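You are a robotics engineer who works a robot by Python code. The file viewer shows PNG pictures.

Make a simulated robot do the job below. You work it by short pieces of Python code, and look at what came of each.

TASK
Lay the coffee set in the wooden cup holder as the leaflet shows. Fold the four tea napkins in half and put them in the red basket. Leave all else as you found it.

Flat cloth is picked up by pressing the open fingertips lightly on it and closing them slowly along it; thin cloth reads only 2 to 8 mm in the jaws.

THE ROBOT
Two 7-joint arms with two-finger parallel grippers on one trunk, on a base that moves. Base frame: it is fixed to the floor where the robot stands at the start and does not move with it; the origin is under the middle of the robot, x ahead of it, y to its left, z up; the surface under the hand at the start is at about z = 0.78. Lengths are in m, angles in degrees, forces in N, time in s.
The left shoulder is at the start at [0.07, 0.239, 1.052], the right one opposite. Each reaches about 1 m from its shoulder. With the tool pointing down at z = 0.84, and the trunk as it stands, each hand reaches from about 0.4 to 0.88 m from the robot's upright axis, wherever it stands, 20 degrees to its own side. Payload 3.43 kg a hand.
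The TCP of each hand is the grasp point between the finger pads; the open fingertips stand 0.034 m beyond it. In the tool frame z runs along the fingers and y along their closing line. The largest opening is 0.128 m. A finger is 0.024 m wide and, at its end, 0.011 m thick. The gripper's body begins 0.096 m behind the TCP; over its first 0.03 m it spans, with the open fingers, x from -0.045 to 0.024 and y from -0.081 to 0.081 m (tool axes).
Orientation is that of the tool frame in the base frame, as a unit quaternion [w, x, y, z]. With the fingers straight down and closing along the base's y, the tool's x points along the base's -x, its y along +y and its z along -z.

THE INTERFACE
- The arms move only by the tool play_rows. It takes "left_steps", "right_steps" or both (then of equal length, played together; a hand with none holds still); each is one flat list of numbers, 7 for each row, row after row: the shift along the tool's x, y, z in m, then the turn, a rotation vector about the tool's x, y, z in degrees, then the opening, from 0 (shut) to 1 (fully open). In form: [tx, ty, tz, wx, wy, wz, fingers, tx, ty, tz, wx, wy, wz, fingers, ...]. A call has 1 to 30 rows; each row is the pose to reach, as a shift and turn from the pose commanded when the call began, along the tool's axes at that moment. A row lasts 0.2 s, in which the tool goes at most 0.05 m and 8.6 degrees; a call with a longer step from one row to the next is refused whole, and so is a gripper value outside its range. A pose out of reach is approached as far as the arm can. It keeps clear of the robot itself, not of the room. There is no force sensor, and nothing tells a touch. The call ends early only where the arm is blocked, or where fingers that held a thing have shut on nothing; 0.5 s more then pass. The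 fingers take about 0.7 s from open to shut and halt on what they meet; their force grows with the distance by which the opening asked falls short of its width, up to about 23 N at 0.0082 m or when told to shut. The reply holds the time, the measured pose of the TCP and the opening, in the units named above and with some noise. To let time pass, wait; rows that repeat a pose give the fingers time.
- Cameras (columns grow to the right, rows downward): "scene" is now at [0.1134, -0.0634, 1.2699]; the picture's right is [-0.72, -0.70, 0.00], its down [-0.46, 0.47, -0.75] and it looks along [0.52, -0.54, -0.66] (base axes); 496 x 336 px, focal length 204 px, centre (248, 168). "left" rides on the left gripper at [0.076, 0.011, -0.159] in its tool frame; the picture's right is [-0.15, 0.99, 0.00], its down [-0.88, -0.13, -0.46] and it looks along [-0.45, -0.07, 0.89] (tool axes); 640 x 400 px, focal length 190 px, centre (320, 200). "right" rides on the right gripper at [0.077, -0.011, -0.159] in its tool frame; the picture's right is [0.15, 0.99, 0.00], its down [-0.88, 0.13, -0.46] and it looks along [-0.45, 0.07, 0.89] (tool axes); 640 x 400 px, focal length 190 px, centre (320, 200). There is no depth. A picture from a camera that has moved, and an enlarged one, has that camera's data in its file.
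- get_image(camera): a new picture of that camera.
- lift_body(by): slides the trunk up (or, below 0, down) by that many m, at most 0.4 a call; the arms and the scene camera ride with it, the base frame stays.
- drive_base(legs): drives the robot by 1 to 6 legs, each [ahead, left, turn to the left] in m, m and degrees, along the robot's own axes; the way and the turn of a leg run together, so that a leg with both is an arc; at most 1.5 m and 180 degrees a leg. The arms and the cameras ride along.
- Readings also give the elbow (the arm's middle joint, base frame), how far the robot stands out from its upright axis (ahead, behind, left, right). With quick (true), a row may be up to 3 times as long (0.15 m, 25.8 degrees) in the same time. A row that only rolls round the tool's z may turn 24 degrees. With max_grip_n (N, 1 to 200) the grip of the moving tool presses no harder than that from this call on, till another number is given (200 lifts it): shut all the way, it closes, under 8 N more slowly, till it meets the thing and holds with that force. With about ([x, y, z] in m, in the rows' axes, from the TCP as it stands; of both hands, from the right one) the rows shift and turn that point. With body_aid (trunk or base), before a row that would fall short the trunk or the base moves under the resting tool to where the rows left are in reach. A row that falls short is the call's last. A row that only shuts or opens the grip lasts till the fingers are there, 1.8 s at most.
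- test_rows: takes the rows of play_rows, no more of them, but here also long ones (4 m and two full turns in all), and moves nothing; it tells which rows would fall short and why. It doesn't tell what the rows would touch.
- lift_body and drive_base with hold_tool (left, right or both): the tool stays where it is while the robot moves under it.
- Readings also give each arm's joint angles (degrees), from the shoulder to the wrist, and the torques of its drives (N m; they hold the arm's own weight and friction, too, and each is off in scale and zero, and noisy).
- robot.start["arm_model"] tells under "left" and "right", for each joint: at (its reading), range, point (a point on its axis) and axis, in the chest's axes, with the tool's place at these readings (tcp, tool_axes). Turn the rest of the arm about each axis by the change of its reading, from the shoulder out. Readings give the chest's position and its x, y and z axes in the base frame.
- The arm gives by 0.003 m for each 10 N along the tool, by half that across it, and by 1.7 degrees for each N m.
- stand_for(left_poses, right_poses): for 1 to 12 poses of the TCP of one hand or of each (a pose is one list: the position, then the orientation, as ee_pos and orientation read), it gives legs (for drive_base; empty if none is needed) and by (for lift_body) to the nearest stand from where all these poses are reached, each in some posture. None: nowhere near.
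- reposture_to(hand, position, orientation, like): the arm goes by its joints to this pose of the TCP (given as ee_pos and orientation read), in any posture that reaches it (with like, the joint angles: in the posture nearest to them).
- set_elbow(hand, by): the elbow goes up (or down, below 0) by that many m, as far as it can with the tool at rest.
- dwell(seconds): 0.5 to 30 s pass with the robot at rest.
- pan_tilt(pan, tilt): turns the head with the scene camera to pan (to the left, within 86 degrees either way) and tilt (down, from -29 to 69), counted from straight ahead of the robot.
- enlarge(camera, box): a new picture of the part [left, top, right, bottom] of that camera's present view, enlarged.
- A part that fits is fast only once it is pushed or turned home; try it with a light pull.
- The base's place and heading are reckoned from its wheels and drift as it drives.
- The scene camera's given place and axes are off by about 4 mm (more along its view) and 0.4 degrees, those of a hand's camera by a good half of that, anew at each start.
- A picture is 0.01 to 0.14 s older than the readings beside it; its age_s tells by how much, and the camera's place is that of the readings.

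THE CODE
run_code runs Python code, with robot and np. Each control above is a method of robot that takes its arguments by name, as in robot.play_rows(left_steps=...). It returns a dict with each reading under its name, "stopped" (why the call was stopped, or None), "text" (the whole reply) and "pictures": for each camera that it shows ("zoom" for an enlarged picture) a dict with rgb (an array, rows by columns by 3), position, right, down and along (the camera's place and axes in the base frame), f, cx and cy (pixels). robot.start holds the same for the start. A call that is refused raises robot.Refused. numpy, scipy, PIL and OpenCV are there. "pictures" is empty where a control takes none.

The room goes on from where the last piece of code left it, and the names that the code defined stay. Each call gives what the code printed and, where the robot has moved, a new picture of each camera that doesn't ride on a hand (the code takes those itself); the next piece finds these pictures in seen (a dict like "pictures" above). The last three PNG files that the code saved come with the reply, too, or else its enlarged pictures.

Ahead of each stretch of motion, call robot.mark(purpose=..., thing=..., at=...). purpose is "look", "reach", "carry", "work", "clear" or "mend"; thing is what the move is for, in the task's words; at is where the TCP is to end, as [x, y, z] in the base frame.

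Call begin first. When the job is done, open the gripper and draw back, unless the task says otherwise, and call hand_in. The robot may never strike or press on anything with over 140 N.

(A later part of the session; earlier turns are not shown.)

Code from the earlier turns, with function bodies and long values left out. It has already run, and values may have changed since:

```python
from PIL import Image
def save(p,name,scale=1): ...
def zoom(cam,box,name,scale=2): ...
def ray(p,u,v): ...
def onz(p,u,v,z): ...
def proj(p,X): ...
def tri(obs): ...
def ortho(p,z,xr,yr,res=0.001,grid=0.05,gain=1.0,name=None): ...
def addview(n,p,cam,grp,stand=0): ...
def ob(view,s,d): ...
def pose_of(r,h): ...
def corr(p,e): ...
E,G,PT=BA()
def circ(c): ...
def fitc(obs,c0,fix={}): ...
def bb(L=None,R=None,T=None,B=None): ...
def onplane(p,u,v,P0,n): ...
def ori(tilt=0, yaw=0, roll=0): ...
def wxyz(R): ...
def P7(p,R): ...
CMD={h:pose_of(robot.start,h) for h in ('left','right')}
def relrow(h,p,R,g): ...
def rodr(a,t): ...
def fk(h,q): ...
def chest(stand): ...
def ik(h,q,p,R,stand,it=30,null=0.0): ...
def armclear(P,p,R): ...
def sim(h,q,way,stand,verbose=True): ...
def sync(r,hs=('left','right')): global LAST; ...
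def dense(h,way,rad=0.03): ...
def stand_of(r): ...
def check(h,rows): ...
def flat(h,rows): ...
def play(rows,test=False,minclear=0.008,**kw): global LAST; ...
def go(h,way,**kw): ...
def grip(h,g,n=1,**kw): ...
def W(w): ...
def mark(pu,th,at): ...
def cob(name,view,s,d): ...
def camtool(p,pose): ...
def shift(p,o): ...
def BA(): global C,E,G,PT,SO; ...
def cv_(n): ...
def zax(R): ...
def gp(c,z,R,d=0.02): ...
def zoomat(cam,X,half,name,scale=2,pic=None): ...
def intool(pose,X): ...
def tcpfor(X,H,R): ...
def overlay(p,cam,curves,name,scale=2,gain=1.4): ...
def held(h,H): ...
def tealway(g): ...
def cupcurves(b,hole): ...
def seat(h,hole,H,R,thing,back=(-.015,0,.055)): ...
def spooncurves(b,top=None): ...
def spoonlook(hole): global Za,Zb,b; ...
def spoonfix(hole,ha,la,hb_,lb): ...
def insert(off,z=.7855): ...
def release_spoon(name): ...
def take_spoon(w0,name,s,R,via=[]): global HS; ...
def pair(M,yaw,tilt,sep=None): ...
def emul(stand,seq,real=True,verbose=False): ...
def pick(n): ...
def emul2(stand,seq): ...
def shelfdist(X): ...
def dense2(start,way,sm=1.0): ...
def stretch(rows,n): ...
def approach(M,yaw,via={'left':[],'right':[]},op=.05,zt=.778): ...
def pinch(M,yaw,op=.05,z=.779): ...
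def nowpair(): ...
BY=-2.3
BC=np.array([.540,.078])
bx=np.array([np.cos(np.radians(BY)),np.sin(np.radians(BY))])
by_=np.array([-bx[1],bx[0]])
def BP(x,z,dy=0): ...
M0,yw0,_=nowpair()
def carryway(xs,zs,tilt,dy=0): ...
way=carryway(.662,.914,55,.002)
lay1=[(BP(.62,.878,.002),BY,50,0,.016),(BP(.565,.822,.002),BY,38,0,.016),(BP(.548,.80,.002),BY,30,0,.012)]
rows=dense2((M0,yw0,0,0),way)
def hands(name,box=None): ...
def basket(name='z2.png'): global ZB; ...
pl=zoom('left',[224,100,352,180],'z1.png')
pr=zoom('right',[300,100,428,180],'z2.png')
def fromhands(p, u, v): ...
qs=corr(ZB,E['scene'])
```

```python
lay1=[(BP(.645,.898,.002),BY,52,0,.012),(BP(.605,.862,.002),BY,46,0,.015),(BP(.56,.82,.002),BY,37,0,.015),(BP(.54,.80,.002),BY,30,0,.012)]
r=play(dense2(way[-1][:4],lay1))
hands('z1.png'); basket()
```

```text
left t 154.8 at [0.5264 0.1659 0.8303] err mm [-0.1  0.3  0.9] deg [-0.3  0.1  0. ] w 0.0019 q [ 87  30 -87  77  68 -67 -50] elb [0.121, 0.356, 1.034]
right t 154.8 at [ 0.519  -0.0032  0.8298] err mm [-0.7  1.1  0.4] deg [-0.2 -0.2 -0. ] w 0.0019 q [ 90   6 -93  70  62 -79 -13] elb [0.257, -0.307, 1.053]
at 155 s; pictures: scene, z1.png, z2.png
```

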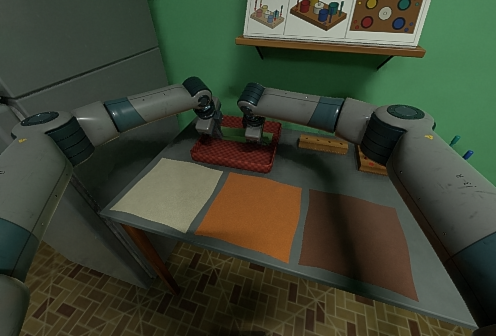

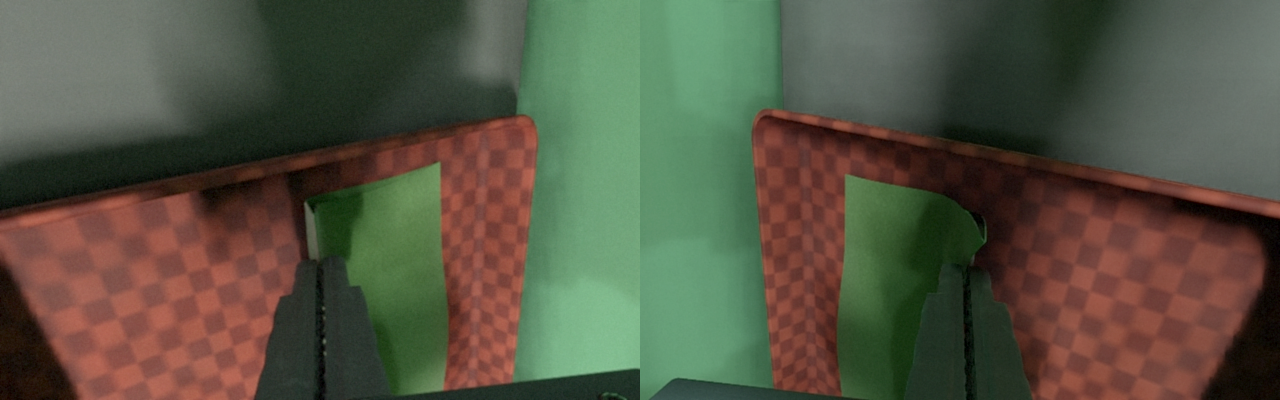

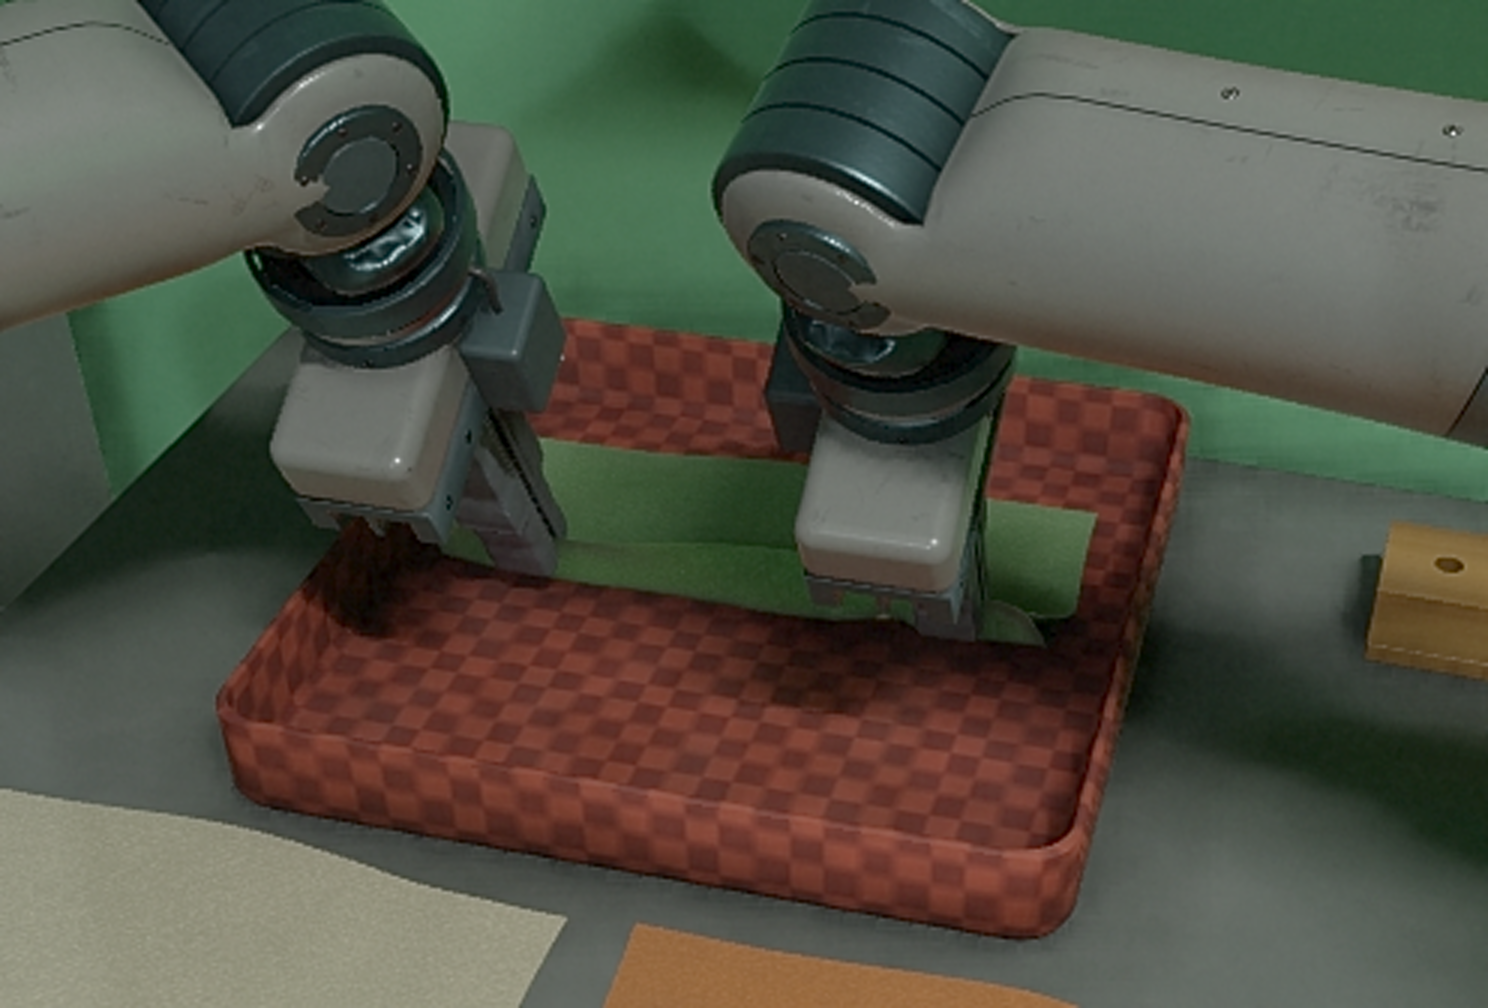

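```python
Sx=robot.get_image(camera='scene')['pictures']['scene']
ortho(corr(Sx,E['scene']),0.7805,(0.0,0.45),(-0.5,0.42),gain=1.7,name='o1.png')
def letgo(w,name):
    M,yw,tl=w[:3]; M=np.array(M); P=pair(M+[0,0,.001],yw,tl); up=M+[-.04,0,.06]
    mark('clear',name,pair(up,yw,tl-5)['left'][0])
    play({h:[(*P[h],W(.02))]*2 for h in P})
    return (M+[0,0,.001],yw,tl,W(.02)),[(M+[-.016,0,.018],yw,tl,W(.024),.012),(up,yw,tl-5,W(.035),.03)]
Mb=np.array([.207,-.306,.779])
s,wy=letgo(lay1[-1],'green tea napkin')
wy+=[([.40,-.02,.865],-3,12,W(.045),.045),([Mb[0]+.01,Mb[1]+.02,.835],-5.6,0,W(.05),.045),([Mb[0],Mb[1],.79],-5.6,0,W(.05),.022),([Mb[0],Mb[1],.779],-5.6,0,W(.05),.006)]
rows=dense2(s,wy); play(rows,test=True)
mark('reach','brown tea napkin',pair(Mb,-5.6,0)['left'][0])
r=play(rows)
basket()
```

```text
left t 155.3 at [0.5267 0.1657 0.8309] err mm [0.2 0.1 0.5] deg [-0.3  0.1  0. ] w 0.0201 q [ 87  29 -87  76  68 -67 -50] elb [0.121, 0.356, 1.035]
right t 155.3 at [ 0.5192 -0.0036  0.8303] err mm [-0.5  0.7 -0.1] deg [-0.2 -0.2 -0. ] w 0.0201 q [ 90   6 -93  70  62 -80 -13] elb [0.2569, -0.3079, 1.054]
left 20 {'clear': 0.081, 'err': np.float64(0.0), 'marg': 18, 'q': array([ 90.,  -5., -91.,  95.,  90., -89.,  -4.])}
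right 20 {'clear': 0.059, 'err': np.float64(0.0), 'marg': 10, 'q': array([ 88.,  68., -89., 134.,  89., -90., -11.])}
every row is in reach
left t 159.5 at [ 0.2149 -0.2226  0.8155] err mm [-0.4 -1.2  2.5] deg [ 0.1 -0.3 -0.2] w 0.0487 q [ 90  -4 -90  96  90 -90  -3] elb [0.192, 0.116, 1.053]
right t 159.5 at [ 0.1984 -0.3913  0.8149] err mm [-0.3 -0.7  1.9] deg [0.  0.2 0.2] w 0.049 q [ 86  68 -85 134  90 -92 -10] elb [0.075, -0.706, 1.041]
at 160 s; pictures: scene, o1.png, z2.png
```

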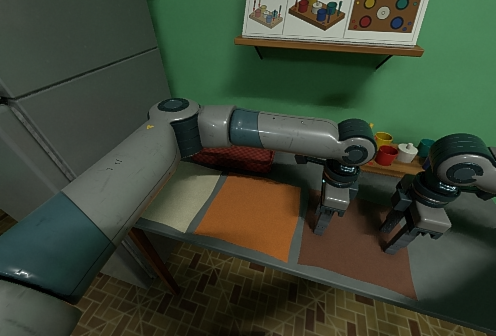

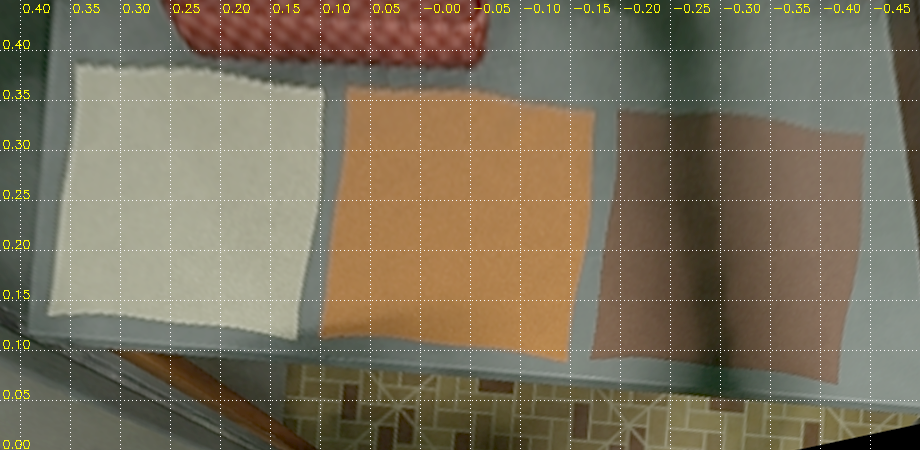

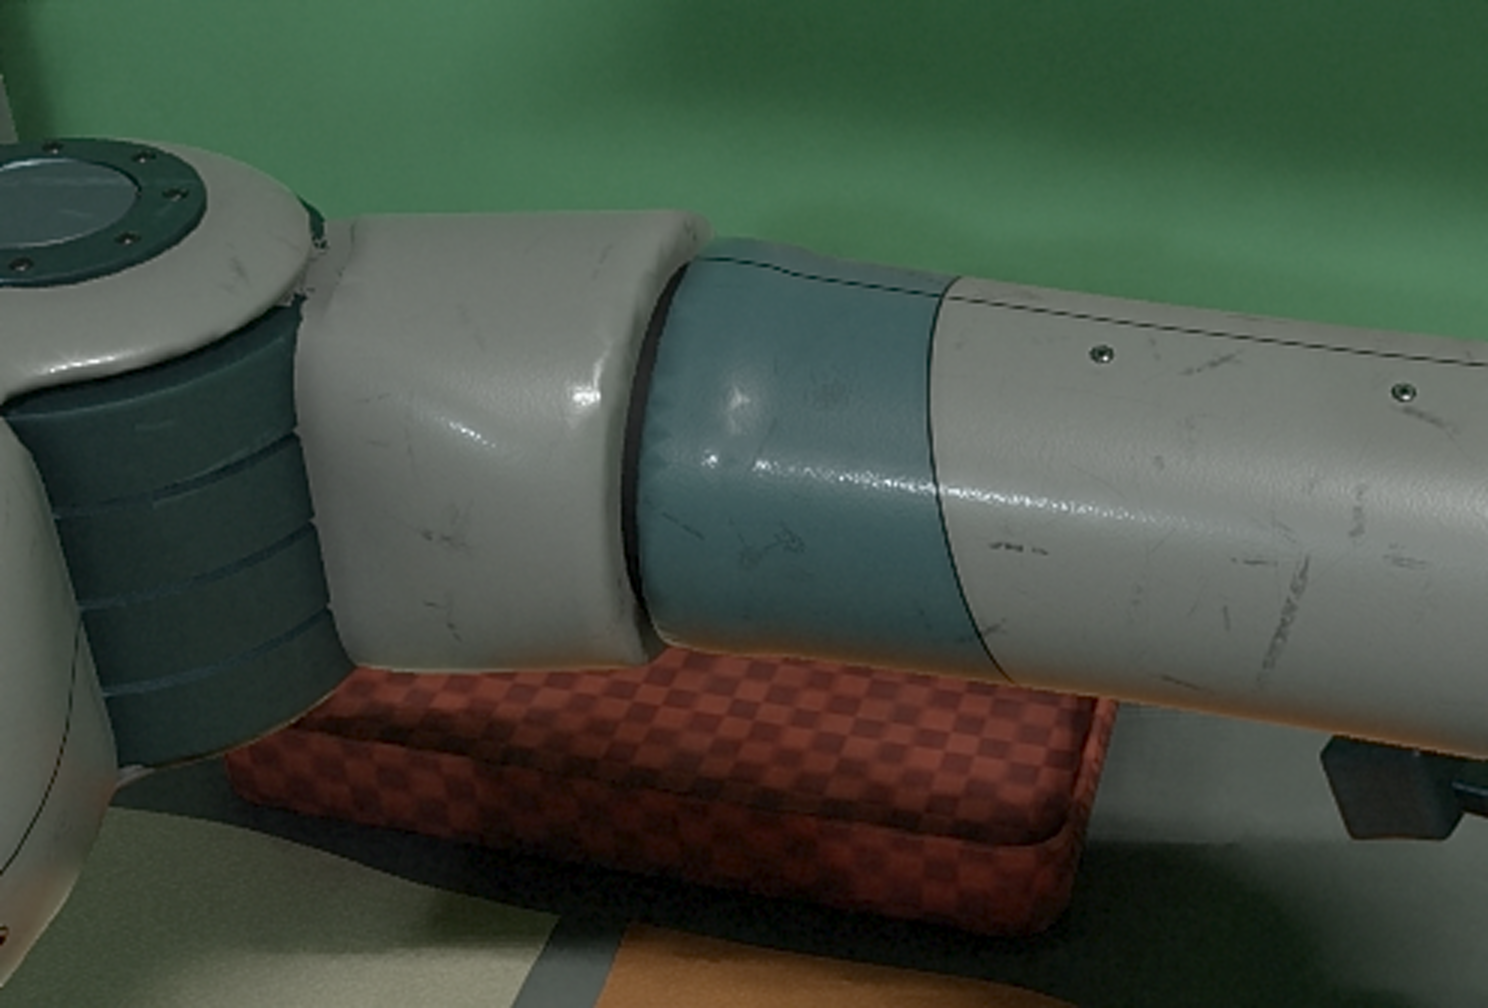

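```python
def pinch(M,yaw,op=.05):
    ws=list(np.linspace(op,0,10)[1:])+[0]; zs=np.linspace(.7778,.7792,len(ws))
    return play({h:[(*pair([M[0],M[1],z],yaw,0)[h],W(w)) for w,z in zip(ws,zs)] for h in CMD})
def lift(M,yaw): return play(dense2(([M[0],M[1],.7792],yaw,0,0),[([M[0],M[1],.80],yaw,0,0,.01),([M[0]+.015,M[1],.925],yaw,0,0,.022)]))
mark('work','brown tea napkin',pair([Mb[0]+.015,Mb[1],.925],-5.6,0)['left'][0])
r=pinch(Mb,-5.6)
hands('z3.png',[240,120,400,220])
assert min(r['left_grip_width'],r['right_grip_width'])>.001
r=lift(Mb,-5.6)
hands('z1.png',[272,115,368,175]); basket()
```

```text
left t 161.8 at [ 0.2153 -0.2228  0.8154] err mm [ 0.  -1.4  2.2] deg [ 0.2 -0.1 -0.3] w 0.0019 q [ 90  -4 -90  96  90 -90  -4] elb [0.192, 0.116, 1.053]
right t 161.8 at [ 0.1989 -0.3911  0.8149] err mm [ 0.2 -0.5  1.7] deg [ 0.2 -0.   0.3] w 0.0019 q [ 86  68 -85 134  90 -92 -10] elb [0.075, -0.706, 1.041]
left t 164.8 at [ 0.2303 -0.2212  0.9586] err mm [ 0.   0.2 -0.4] deg [ 0.2 -0.  -0.3] w 0.0019 q [101  -5 -80  89 100 -99  -8] elb [0.183, 0.11, 1.137]
right t 164.8 at [ 0.2136 -0.3897  0.9591] err mm [-0.1  0.9  0.1] deg [0.1 0.1 0.3] w 0.0019 q [ 101   64  -77  127  108 -105  -10] elb [0.091, -0.69, 1.101]
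at 165 s; pictures: scene, z3.png, z1.png, z2.png
```

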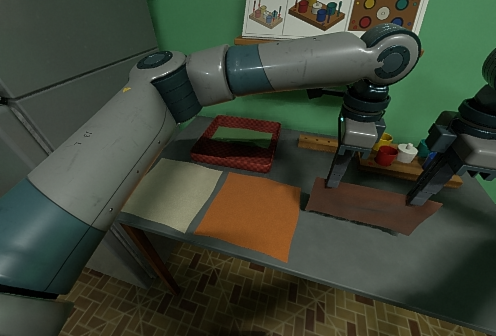

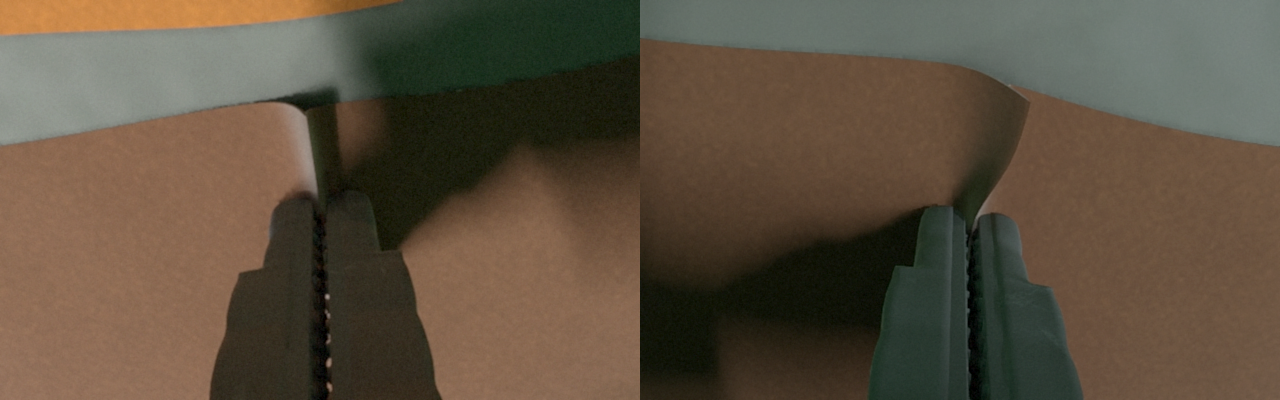

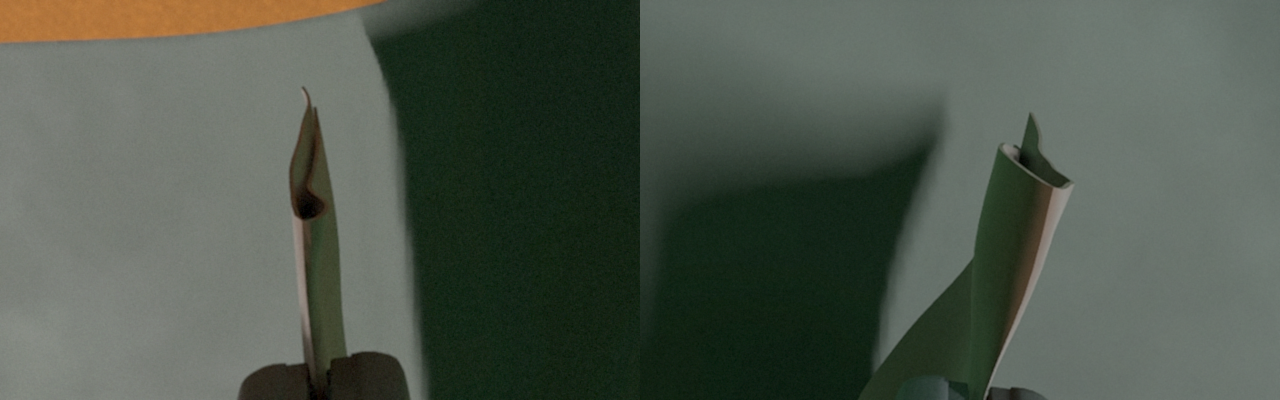

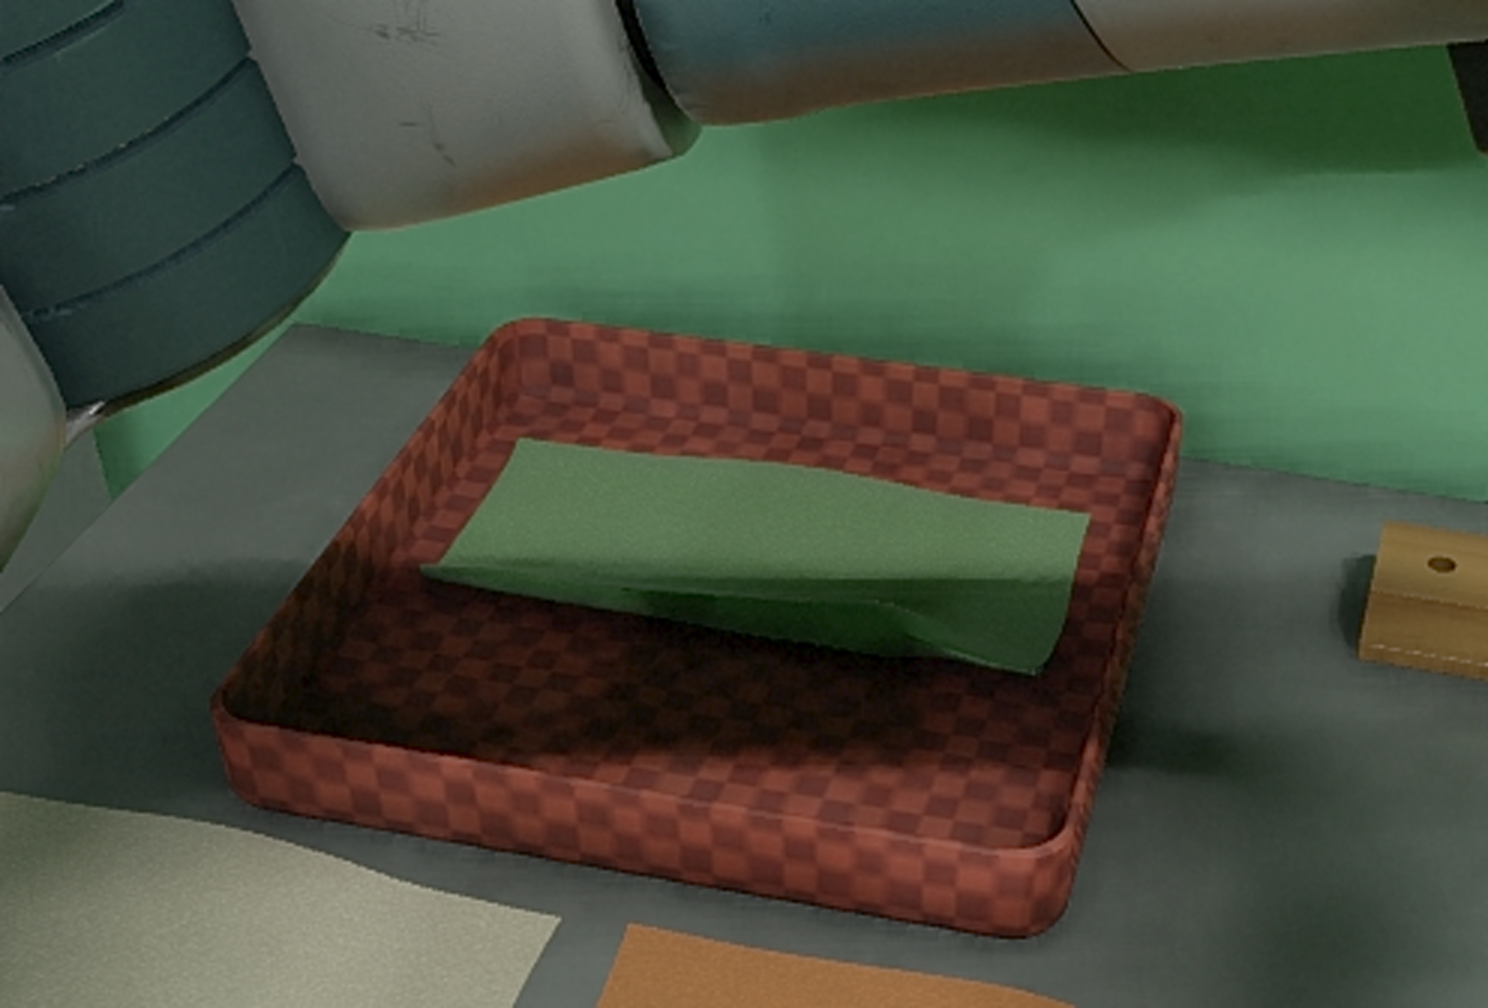

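```python
Z8=zoom('scene',[200,118,283,174],'z1.png',3); overlay(Z8,'scene',[],'z1.png',3,gain=1.9)
ortho(corr(ZB,E['scene']),0.787,(0.36,0.74),(-0.12,0.28),res=.0005,gain=1.9,name='o1.png')
Zb=zoomat('scene',[.22,-.31,.87],80,'z2.png',2); overlay(Zb,'scene',[],'z2.png',2,gain=1.6)
```

```text
at 165 s; pictures: z1.png, o1.png, z2.png
```

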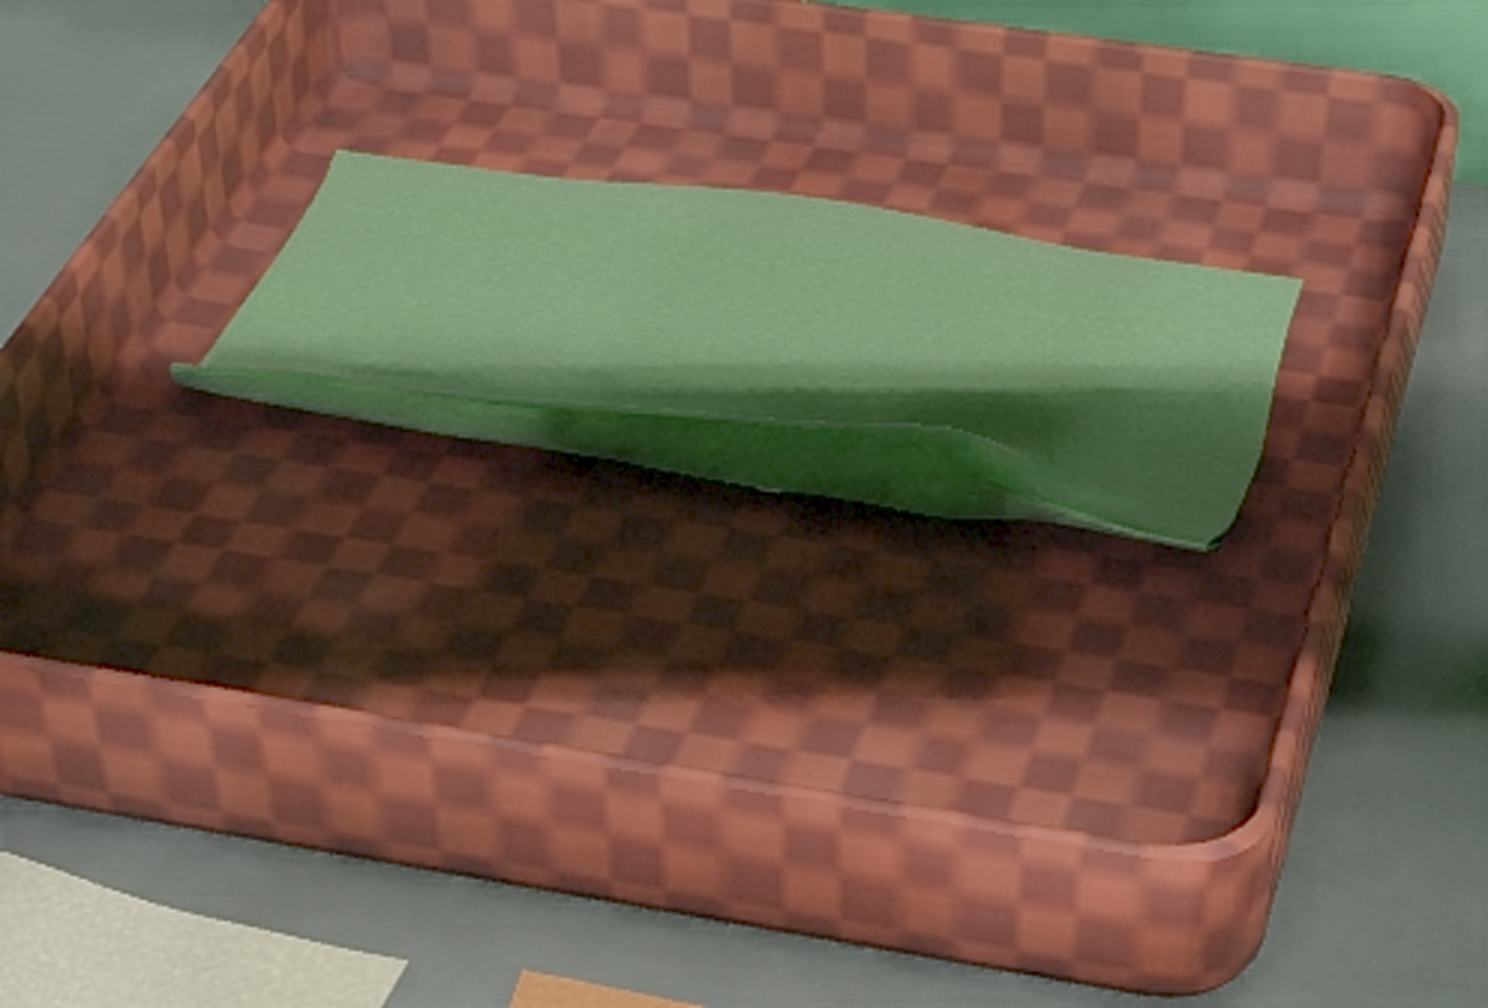

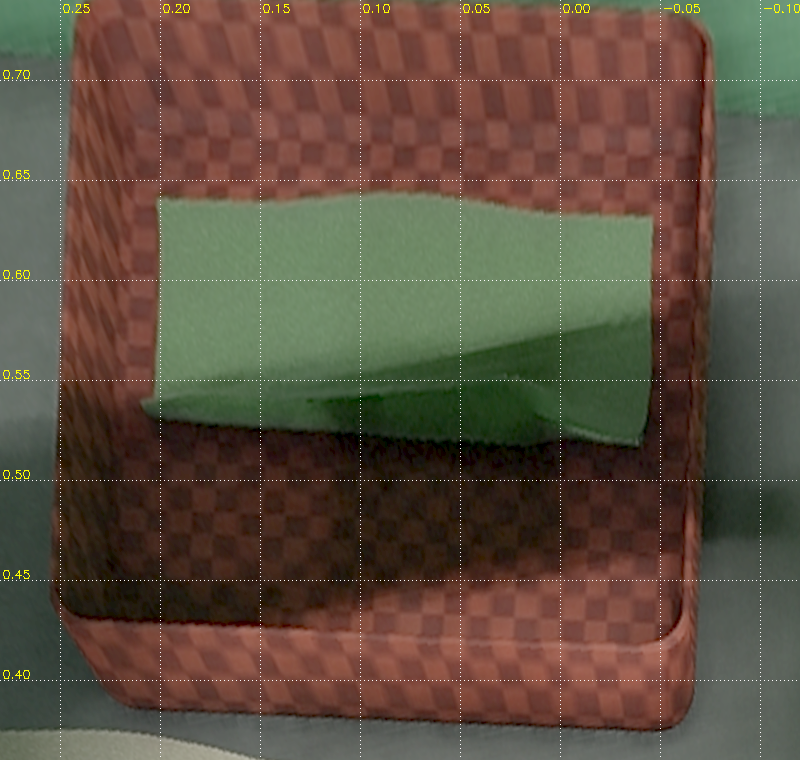

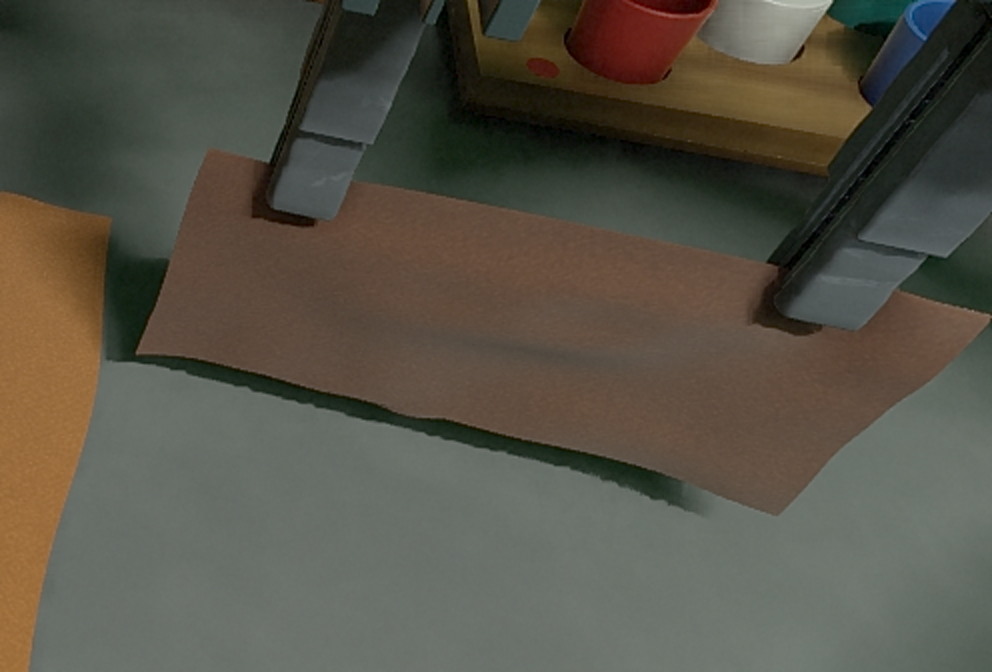

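```python
def layway(xe,zf,dy=.002,tend=46):
    """xe: where the fingertips end; zf: height of what lies under the free edges"""
    xs=xe+.125; zs=zf+.13
    return [(BP(xs-.017,zs-.016,dy),BY,50,0,.012),(BP(xs-.058,zs-.052,dy),BY,48,0,.015),(BP(xe+.024,zf+.036,dy),BY,tend+1,0,.015),(BP(xe,max(.802,zf+.012),dy),BY,tend,0,.012)],xs,zs
lay2,xs,zs=layway(.512,.789)
way=carryway(xs,zs,52,.002)
st0=([Mb[0]+.015,Mb[1],.925],-5.6,0,0)
rows=dense2(st0,way); rows2=dense2(way[-1][:4],lay2)
print({h:check(h,rows[h]+rows2[h]) for h in rows})
mark('carry','brown tea napkin',pair(*lay2[-1][:3])['left'][0])
r=play(rows); hands('z3.png')
r=play(rows2)
hands('z1.png'); basket()
```

```text
{'left': {'clear': 0.058, 'err': np.float64(0.0), 'marg': 17, 'q': array([ 83.,  38., -90.,  96.,  46., -58., -30.])}, 'right': {'clear': 0.023, 'err': np.float64(0.0), 'marg': 11, 'q': array([  93.,    8., -104.,   87.,   47.,  -79.,    9.])}}
left t 170.5 at [0.6139 0.1612 0.9406] err mm [ 0.3 -0.9  0.7] deg [0.2 0.1 0.2] w 0.0019 q [ 90  26 -83  71  54 -55 -47] elb [0.133, 0.337, 1.054]
right t 170.5 at [ 0.6066 -0.0059  0.9396] err mm [-0.2  1.9 -0.3] deg [-0.   0.1  0.3] w 0.0019 q [ 96   5 -96  64  47 -72 -12] elb [0.253, -0.298, 1.097]
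left t 174.4 at [0.491  0.1668 0.8256] err mm [-0.1 -0.2 -0. ] deg [0.  0.1 0. ] w 0.0019 q [ 81  38 -85  97  45 -61 -32] elb [0.076, 0.409, 0.999]
right t 174.4 at [ 0.4837 -0.0014  0.8254] err mm [-0.6  1.4 -0.2] deg [-0.1 -0.1  0.2] w 0.0019 q [  91    9 -100   88   44  -82    7] elb [0.258, -0.326, 1.051]
at 174 s; pictures: scene, z3.png, z1.png, z2.png
```

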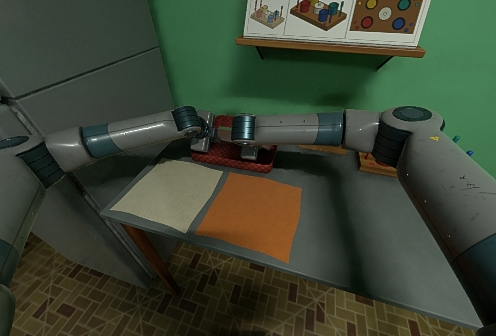

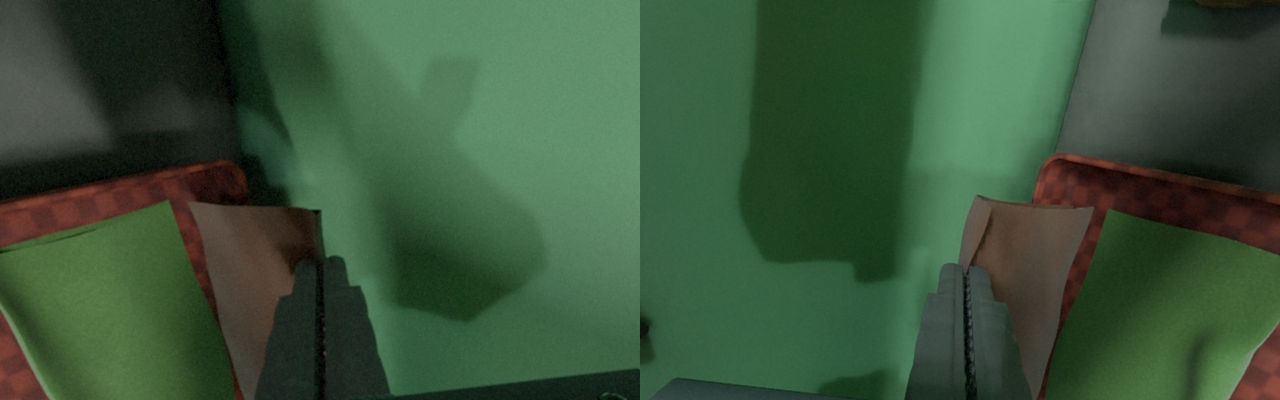

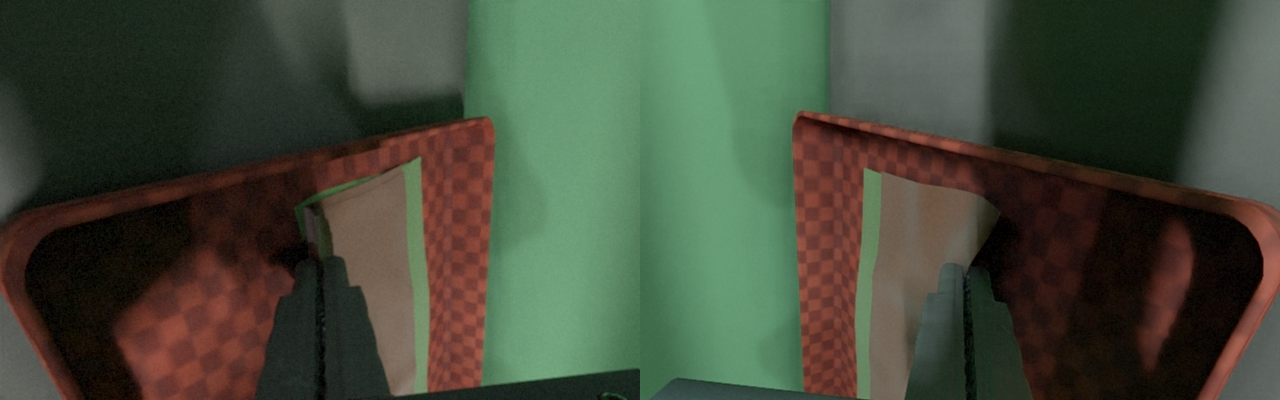

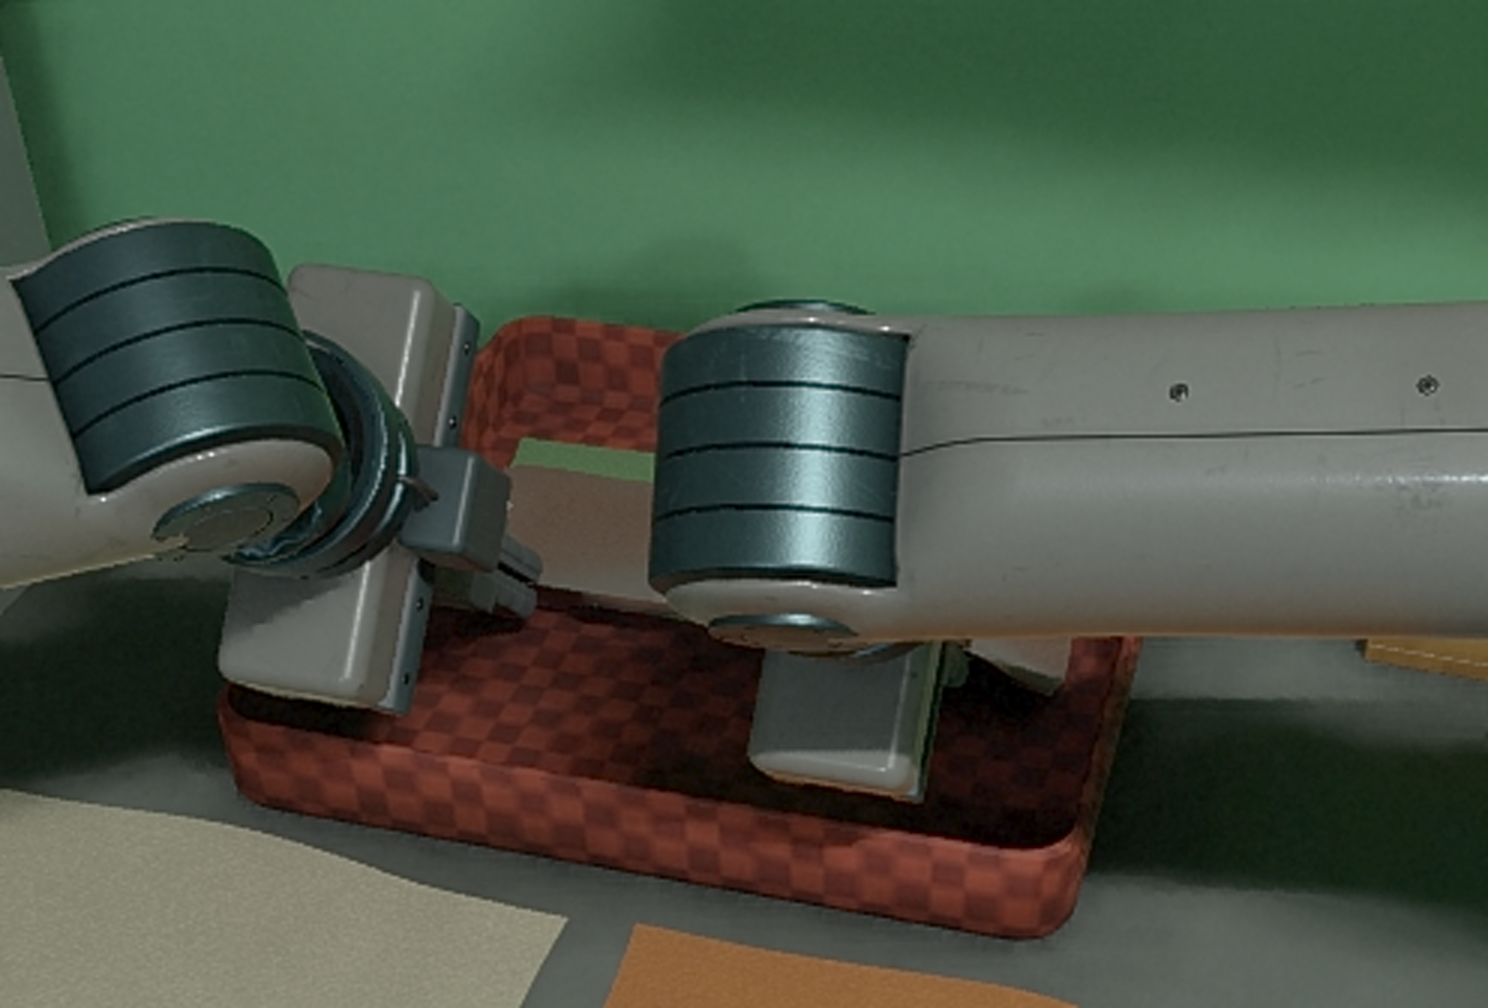

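```python
Mo=np.array([.230,-.036,.779])
s,wy=letgo(lay2[-1],'brown tea napkin')
wy+=[([.36,.04,.868],-3,18,W(.045),.04),([Mo[0]+.012,Mo[1]+.008,.835],-5.6,0,W(.05),.04),([Mo[0],Mo[1],.79],-5.6,0,W(.05),.022),([Mo[0],Mo[1],.779],-5.6,0,W(.05),.006)]
rows=dense2(s,wy); play(rows,test=True)
mark('reach','orange tea napkin',pair(Mo,-5.6,0)['left'][0])
r=play(rows)
mark('work','orange tea napkin',pair([Mo[0]+.015,Mo[1],.925],-5.6,0)['left'][0])
r=pinch(Mo,-5.6)
hands('z3.png',[240,120,400,220])
assert min(r['left_grip_width'],r['right_grip_width'])>.001
r=lift(Mo,-5.6)
hands('z1.png',[272,115,368,175]); basket()
```

```text
left t 175.2 at [0.4913 0.1666 0.8272] err mm [ 0.2 -0.4  0.6] deg [-0.1  0.2  0.1] w 0.0201 q [ 81  38 -85  97  45 -61 -32] elb [0.077, 0.409, 1.0]
right t 175.2 at [ 0.4836 -0.0015  0.8267] err mm [-0.7  1.3  0.1] deg [-0.1  0.1  0.2] w 0.0198 q [  91    9 -100   88   44  -82    6] elb [0.258, -0.326, 1.052]
left 16 {'clear': 0.055, 'err': np.float64(0.0), 'marg': 20, 'q': array([ 88.,  30., -89., 113.,  89., -91., -21.])}
right 16 {'clear': 0.112, 'err': np.float64(0.0), 'marg': 19, 'q': array([ 88.,  27., -89., 119.,  89., -91.,  15.])}
every row is in reach
left t 179.1 at [0.2384 0.0479 0.8155] err mm [ 0.1 -0.7  2.5] deg [ 0.2 -0.  -0.1] w 0.0487 q [ 88  31 -87 114  88 -93 -21] elb [0.117, 0.363, 1.04]
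right t 179.1 at [ 0.221  -0.1201  0.8149] err mm [-0.7  0.5  1.9] deg [ 0.2 -0.   0. ] w 0.0484 q [ 85  26 -85 119  88 -95  16] elb [0.245, -0.457, 1.026]
left t 181.2 at [0.2386 0.0477 0.8155] err mm [ 0.3 -0.9  2.3] deg [-0.  -0.2 -0.1] w 0.0019 q [ 88  31 -87 114  88 -92 -21] elb [0.116, 0.364, 1.04]
right t 181.2 at [ 0.2215 -0.12    0.8149] err mm [-0.2  0.6  1.7] deg [ 0.2 -0.   0.2] w 0.0019 q [ 85  26 -85 119  88 -95  16] elb [0.245, -0.457, 1.026]
left t 183.9 at [0.253  0.0481 0.9598] err mm [-0.3 -0.5  0.8] deg [ 0.   0.  -0.1] w 0.0019 q [ 100   29  -80  107  103 -101  -23] elb [0.118, 0.351, 1.126]
right t 183.9 at [ 0.2359 -0.1199  0.9595] err mm [-0.8  0.7  0.5] deg [ 0.2 -0.   0.1] w 0.0019 q [101  26 -80 112 105 -99  12] elb [0.239, -0.454, 1.136]
at 185 s; pictures: scene, z3.png, z1.png, z2.png
```

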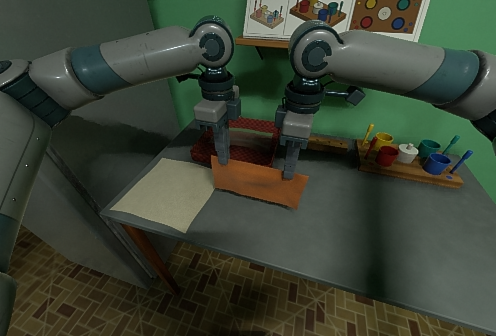

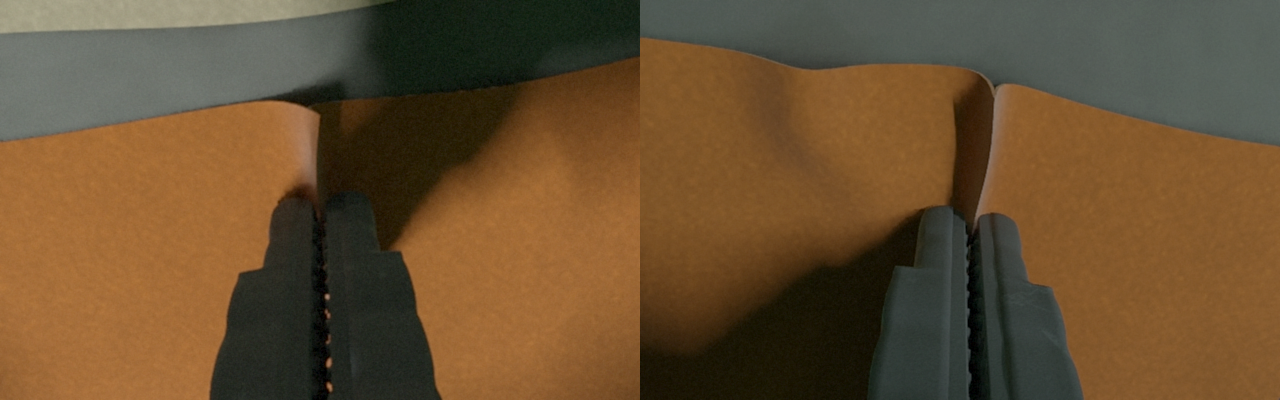

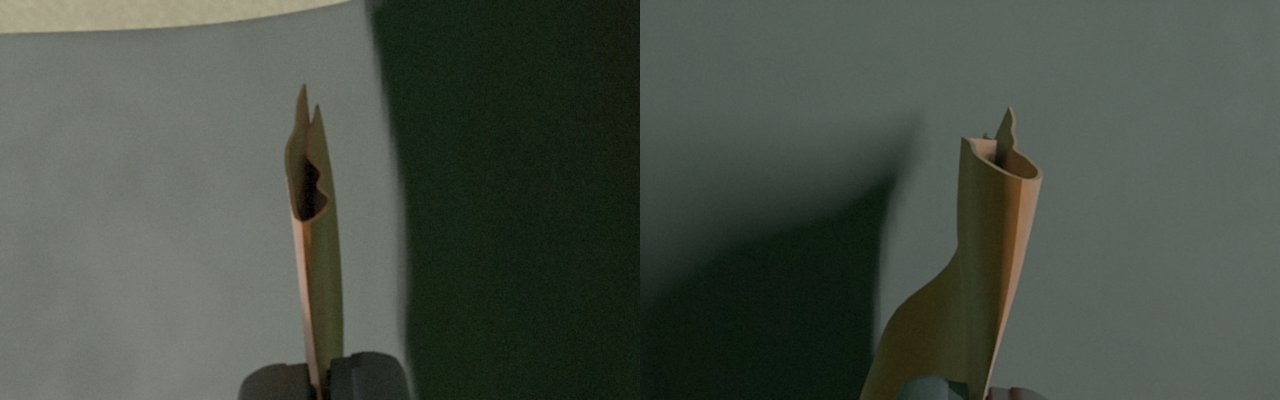

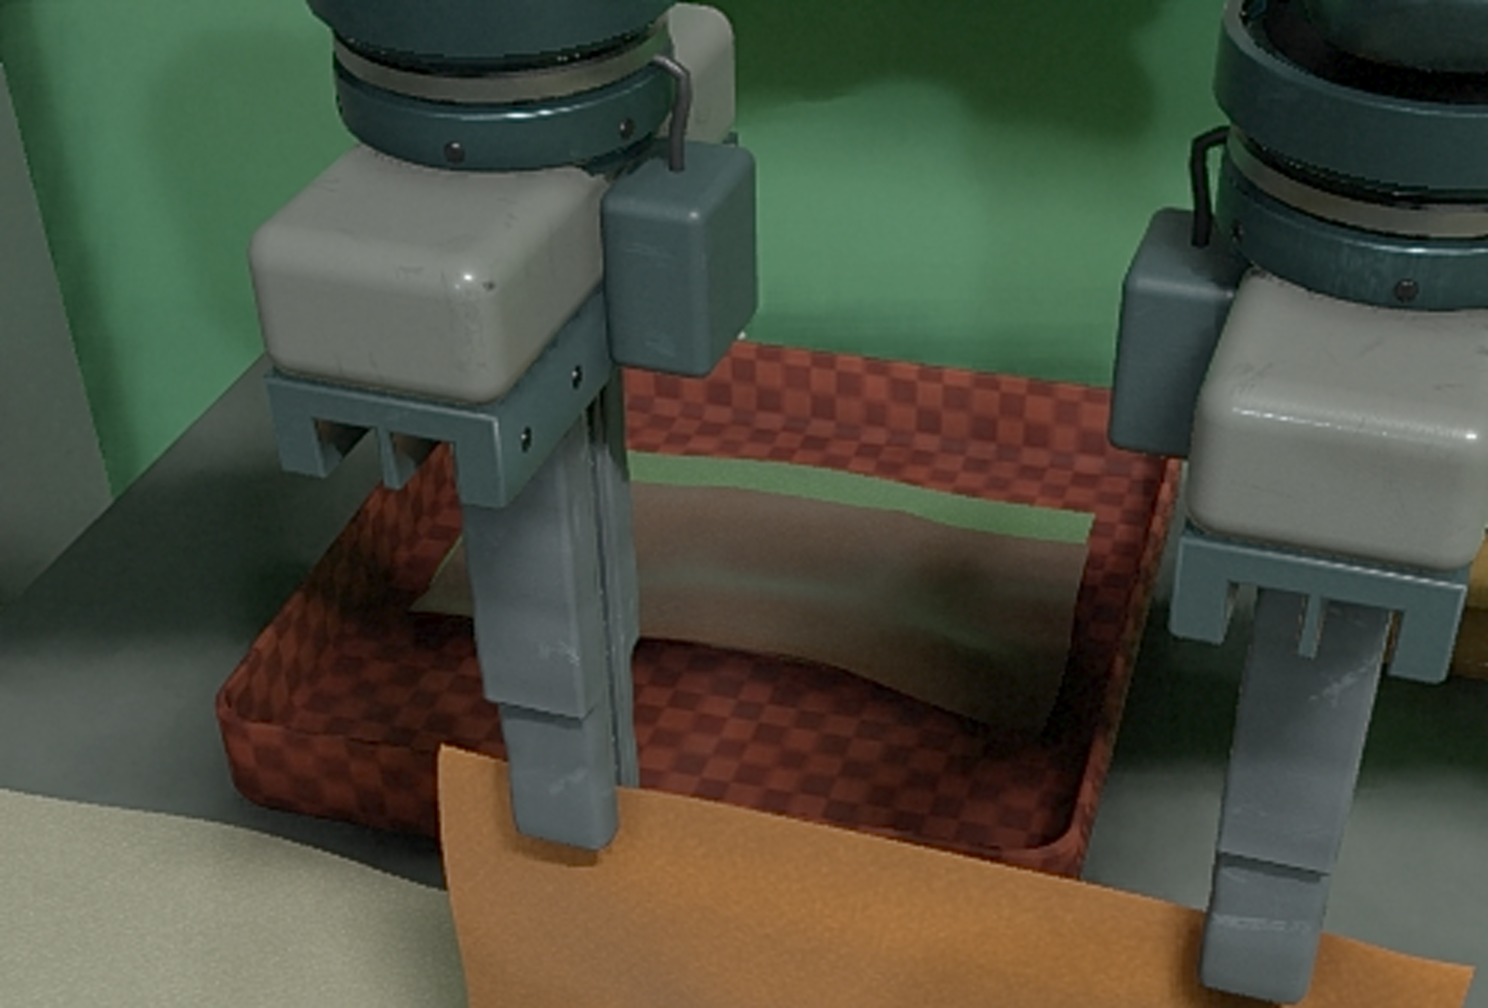

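```python
lay3,xs,zs=layway(.492,.794,tend=44)
way=[([.33,.03,.95],-3.5,15,0,.032)]+carryway(xs,zs,50,.002)[1:]
st0=([Mo[0]+.015,Mo[1],.925],-5.6,0,0)
rows=dense2(st0,way); rows2=dense2(way[-1][:4],lay3)
print({h:check(h,rows[h]+rows2[h]) for h in rows})
mark('carry','orange tea napkin',pair(*lay3[-1][:3])['left'][0])
r=play(rows); hands('z3.png')
r=play(rows2)
hands('z1.png')
Sx=robot.get_image(camera='scene')['pictures']['scene']
ortho(corr(Sx,E['scene']),0.7805,(0.05,0.45),(0,0.42),gain=1.7,res=.0006,name='o1.png');
```

```text
{'left': {'clear': 0.056, 'err': np.float64(0.0), 'marg': 15, 'q': array([ 83.,  40., -87.,  99.,  48., -62., -31.])}, 'right': {'clear': 0.024, 'err': np.float64(0.0), 'marg': 16, 'q': array([  95.,    8., -105.,   90.,   50.,  -80.,   10.])}}
left t 189.1 at [0.5948 0.1633 0.9467] err mm [0.4 0.4 0.8] deg [-0.2  0.2 -0.1] w 0.0019 q [ 89  28 -80  75  55 -59 -48] elb [0.126, 0.349, 1.054]
right t 189.1 at [ 0.5865 -0.0051  0.9461] err mm [-1.1  1.9  0.2] deg [-0.2 -0.   0.1] w 0.0019 q [ 99   6 -98  68  52 -74  -9] elb [0.252, -0.303, 1.116]
left t 192.8 at [0.4721 0.1678 0.8308] err mm [ 0.2 -0.   0.3] deg [ 0.1 -0.1 -0. ] w 0.0019 q [ 81  40 -84 100  47 -64 -33] elb [0.07, 0.416, 0.999]
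right t 192.8 at [ 0.4647 -0.0008  0.8302] err mm [-0.4  1.3 -0.3] deg [-0.2 -0.2  0.1] w 0.0019 q [  93    9 -102   90   48  -83    9] elb [0.258, -0.325, 1.069]
at 193 s; pictures: scene, z3.png, z1.png, o1.png
```

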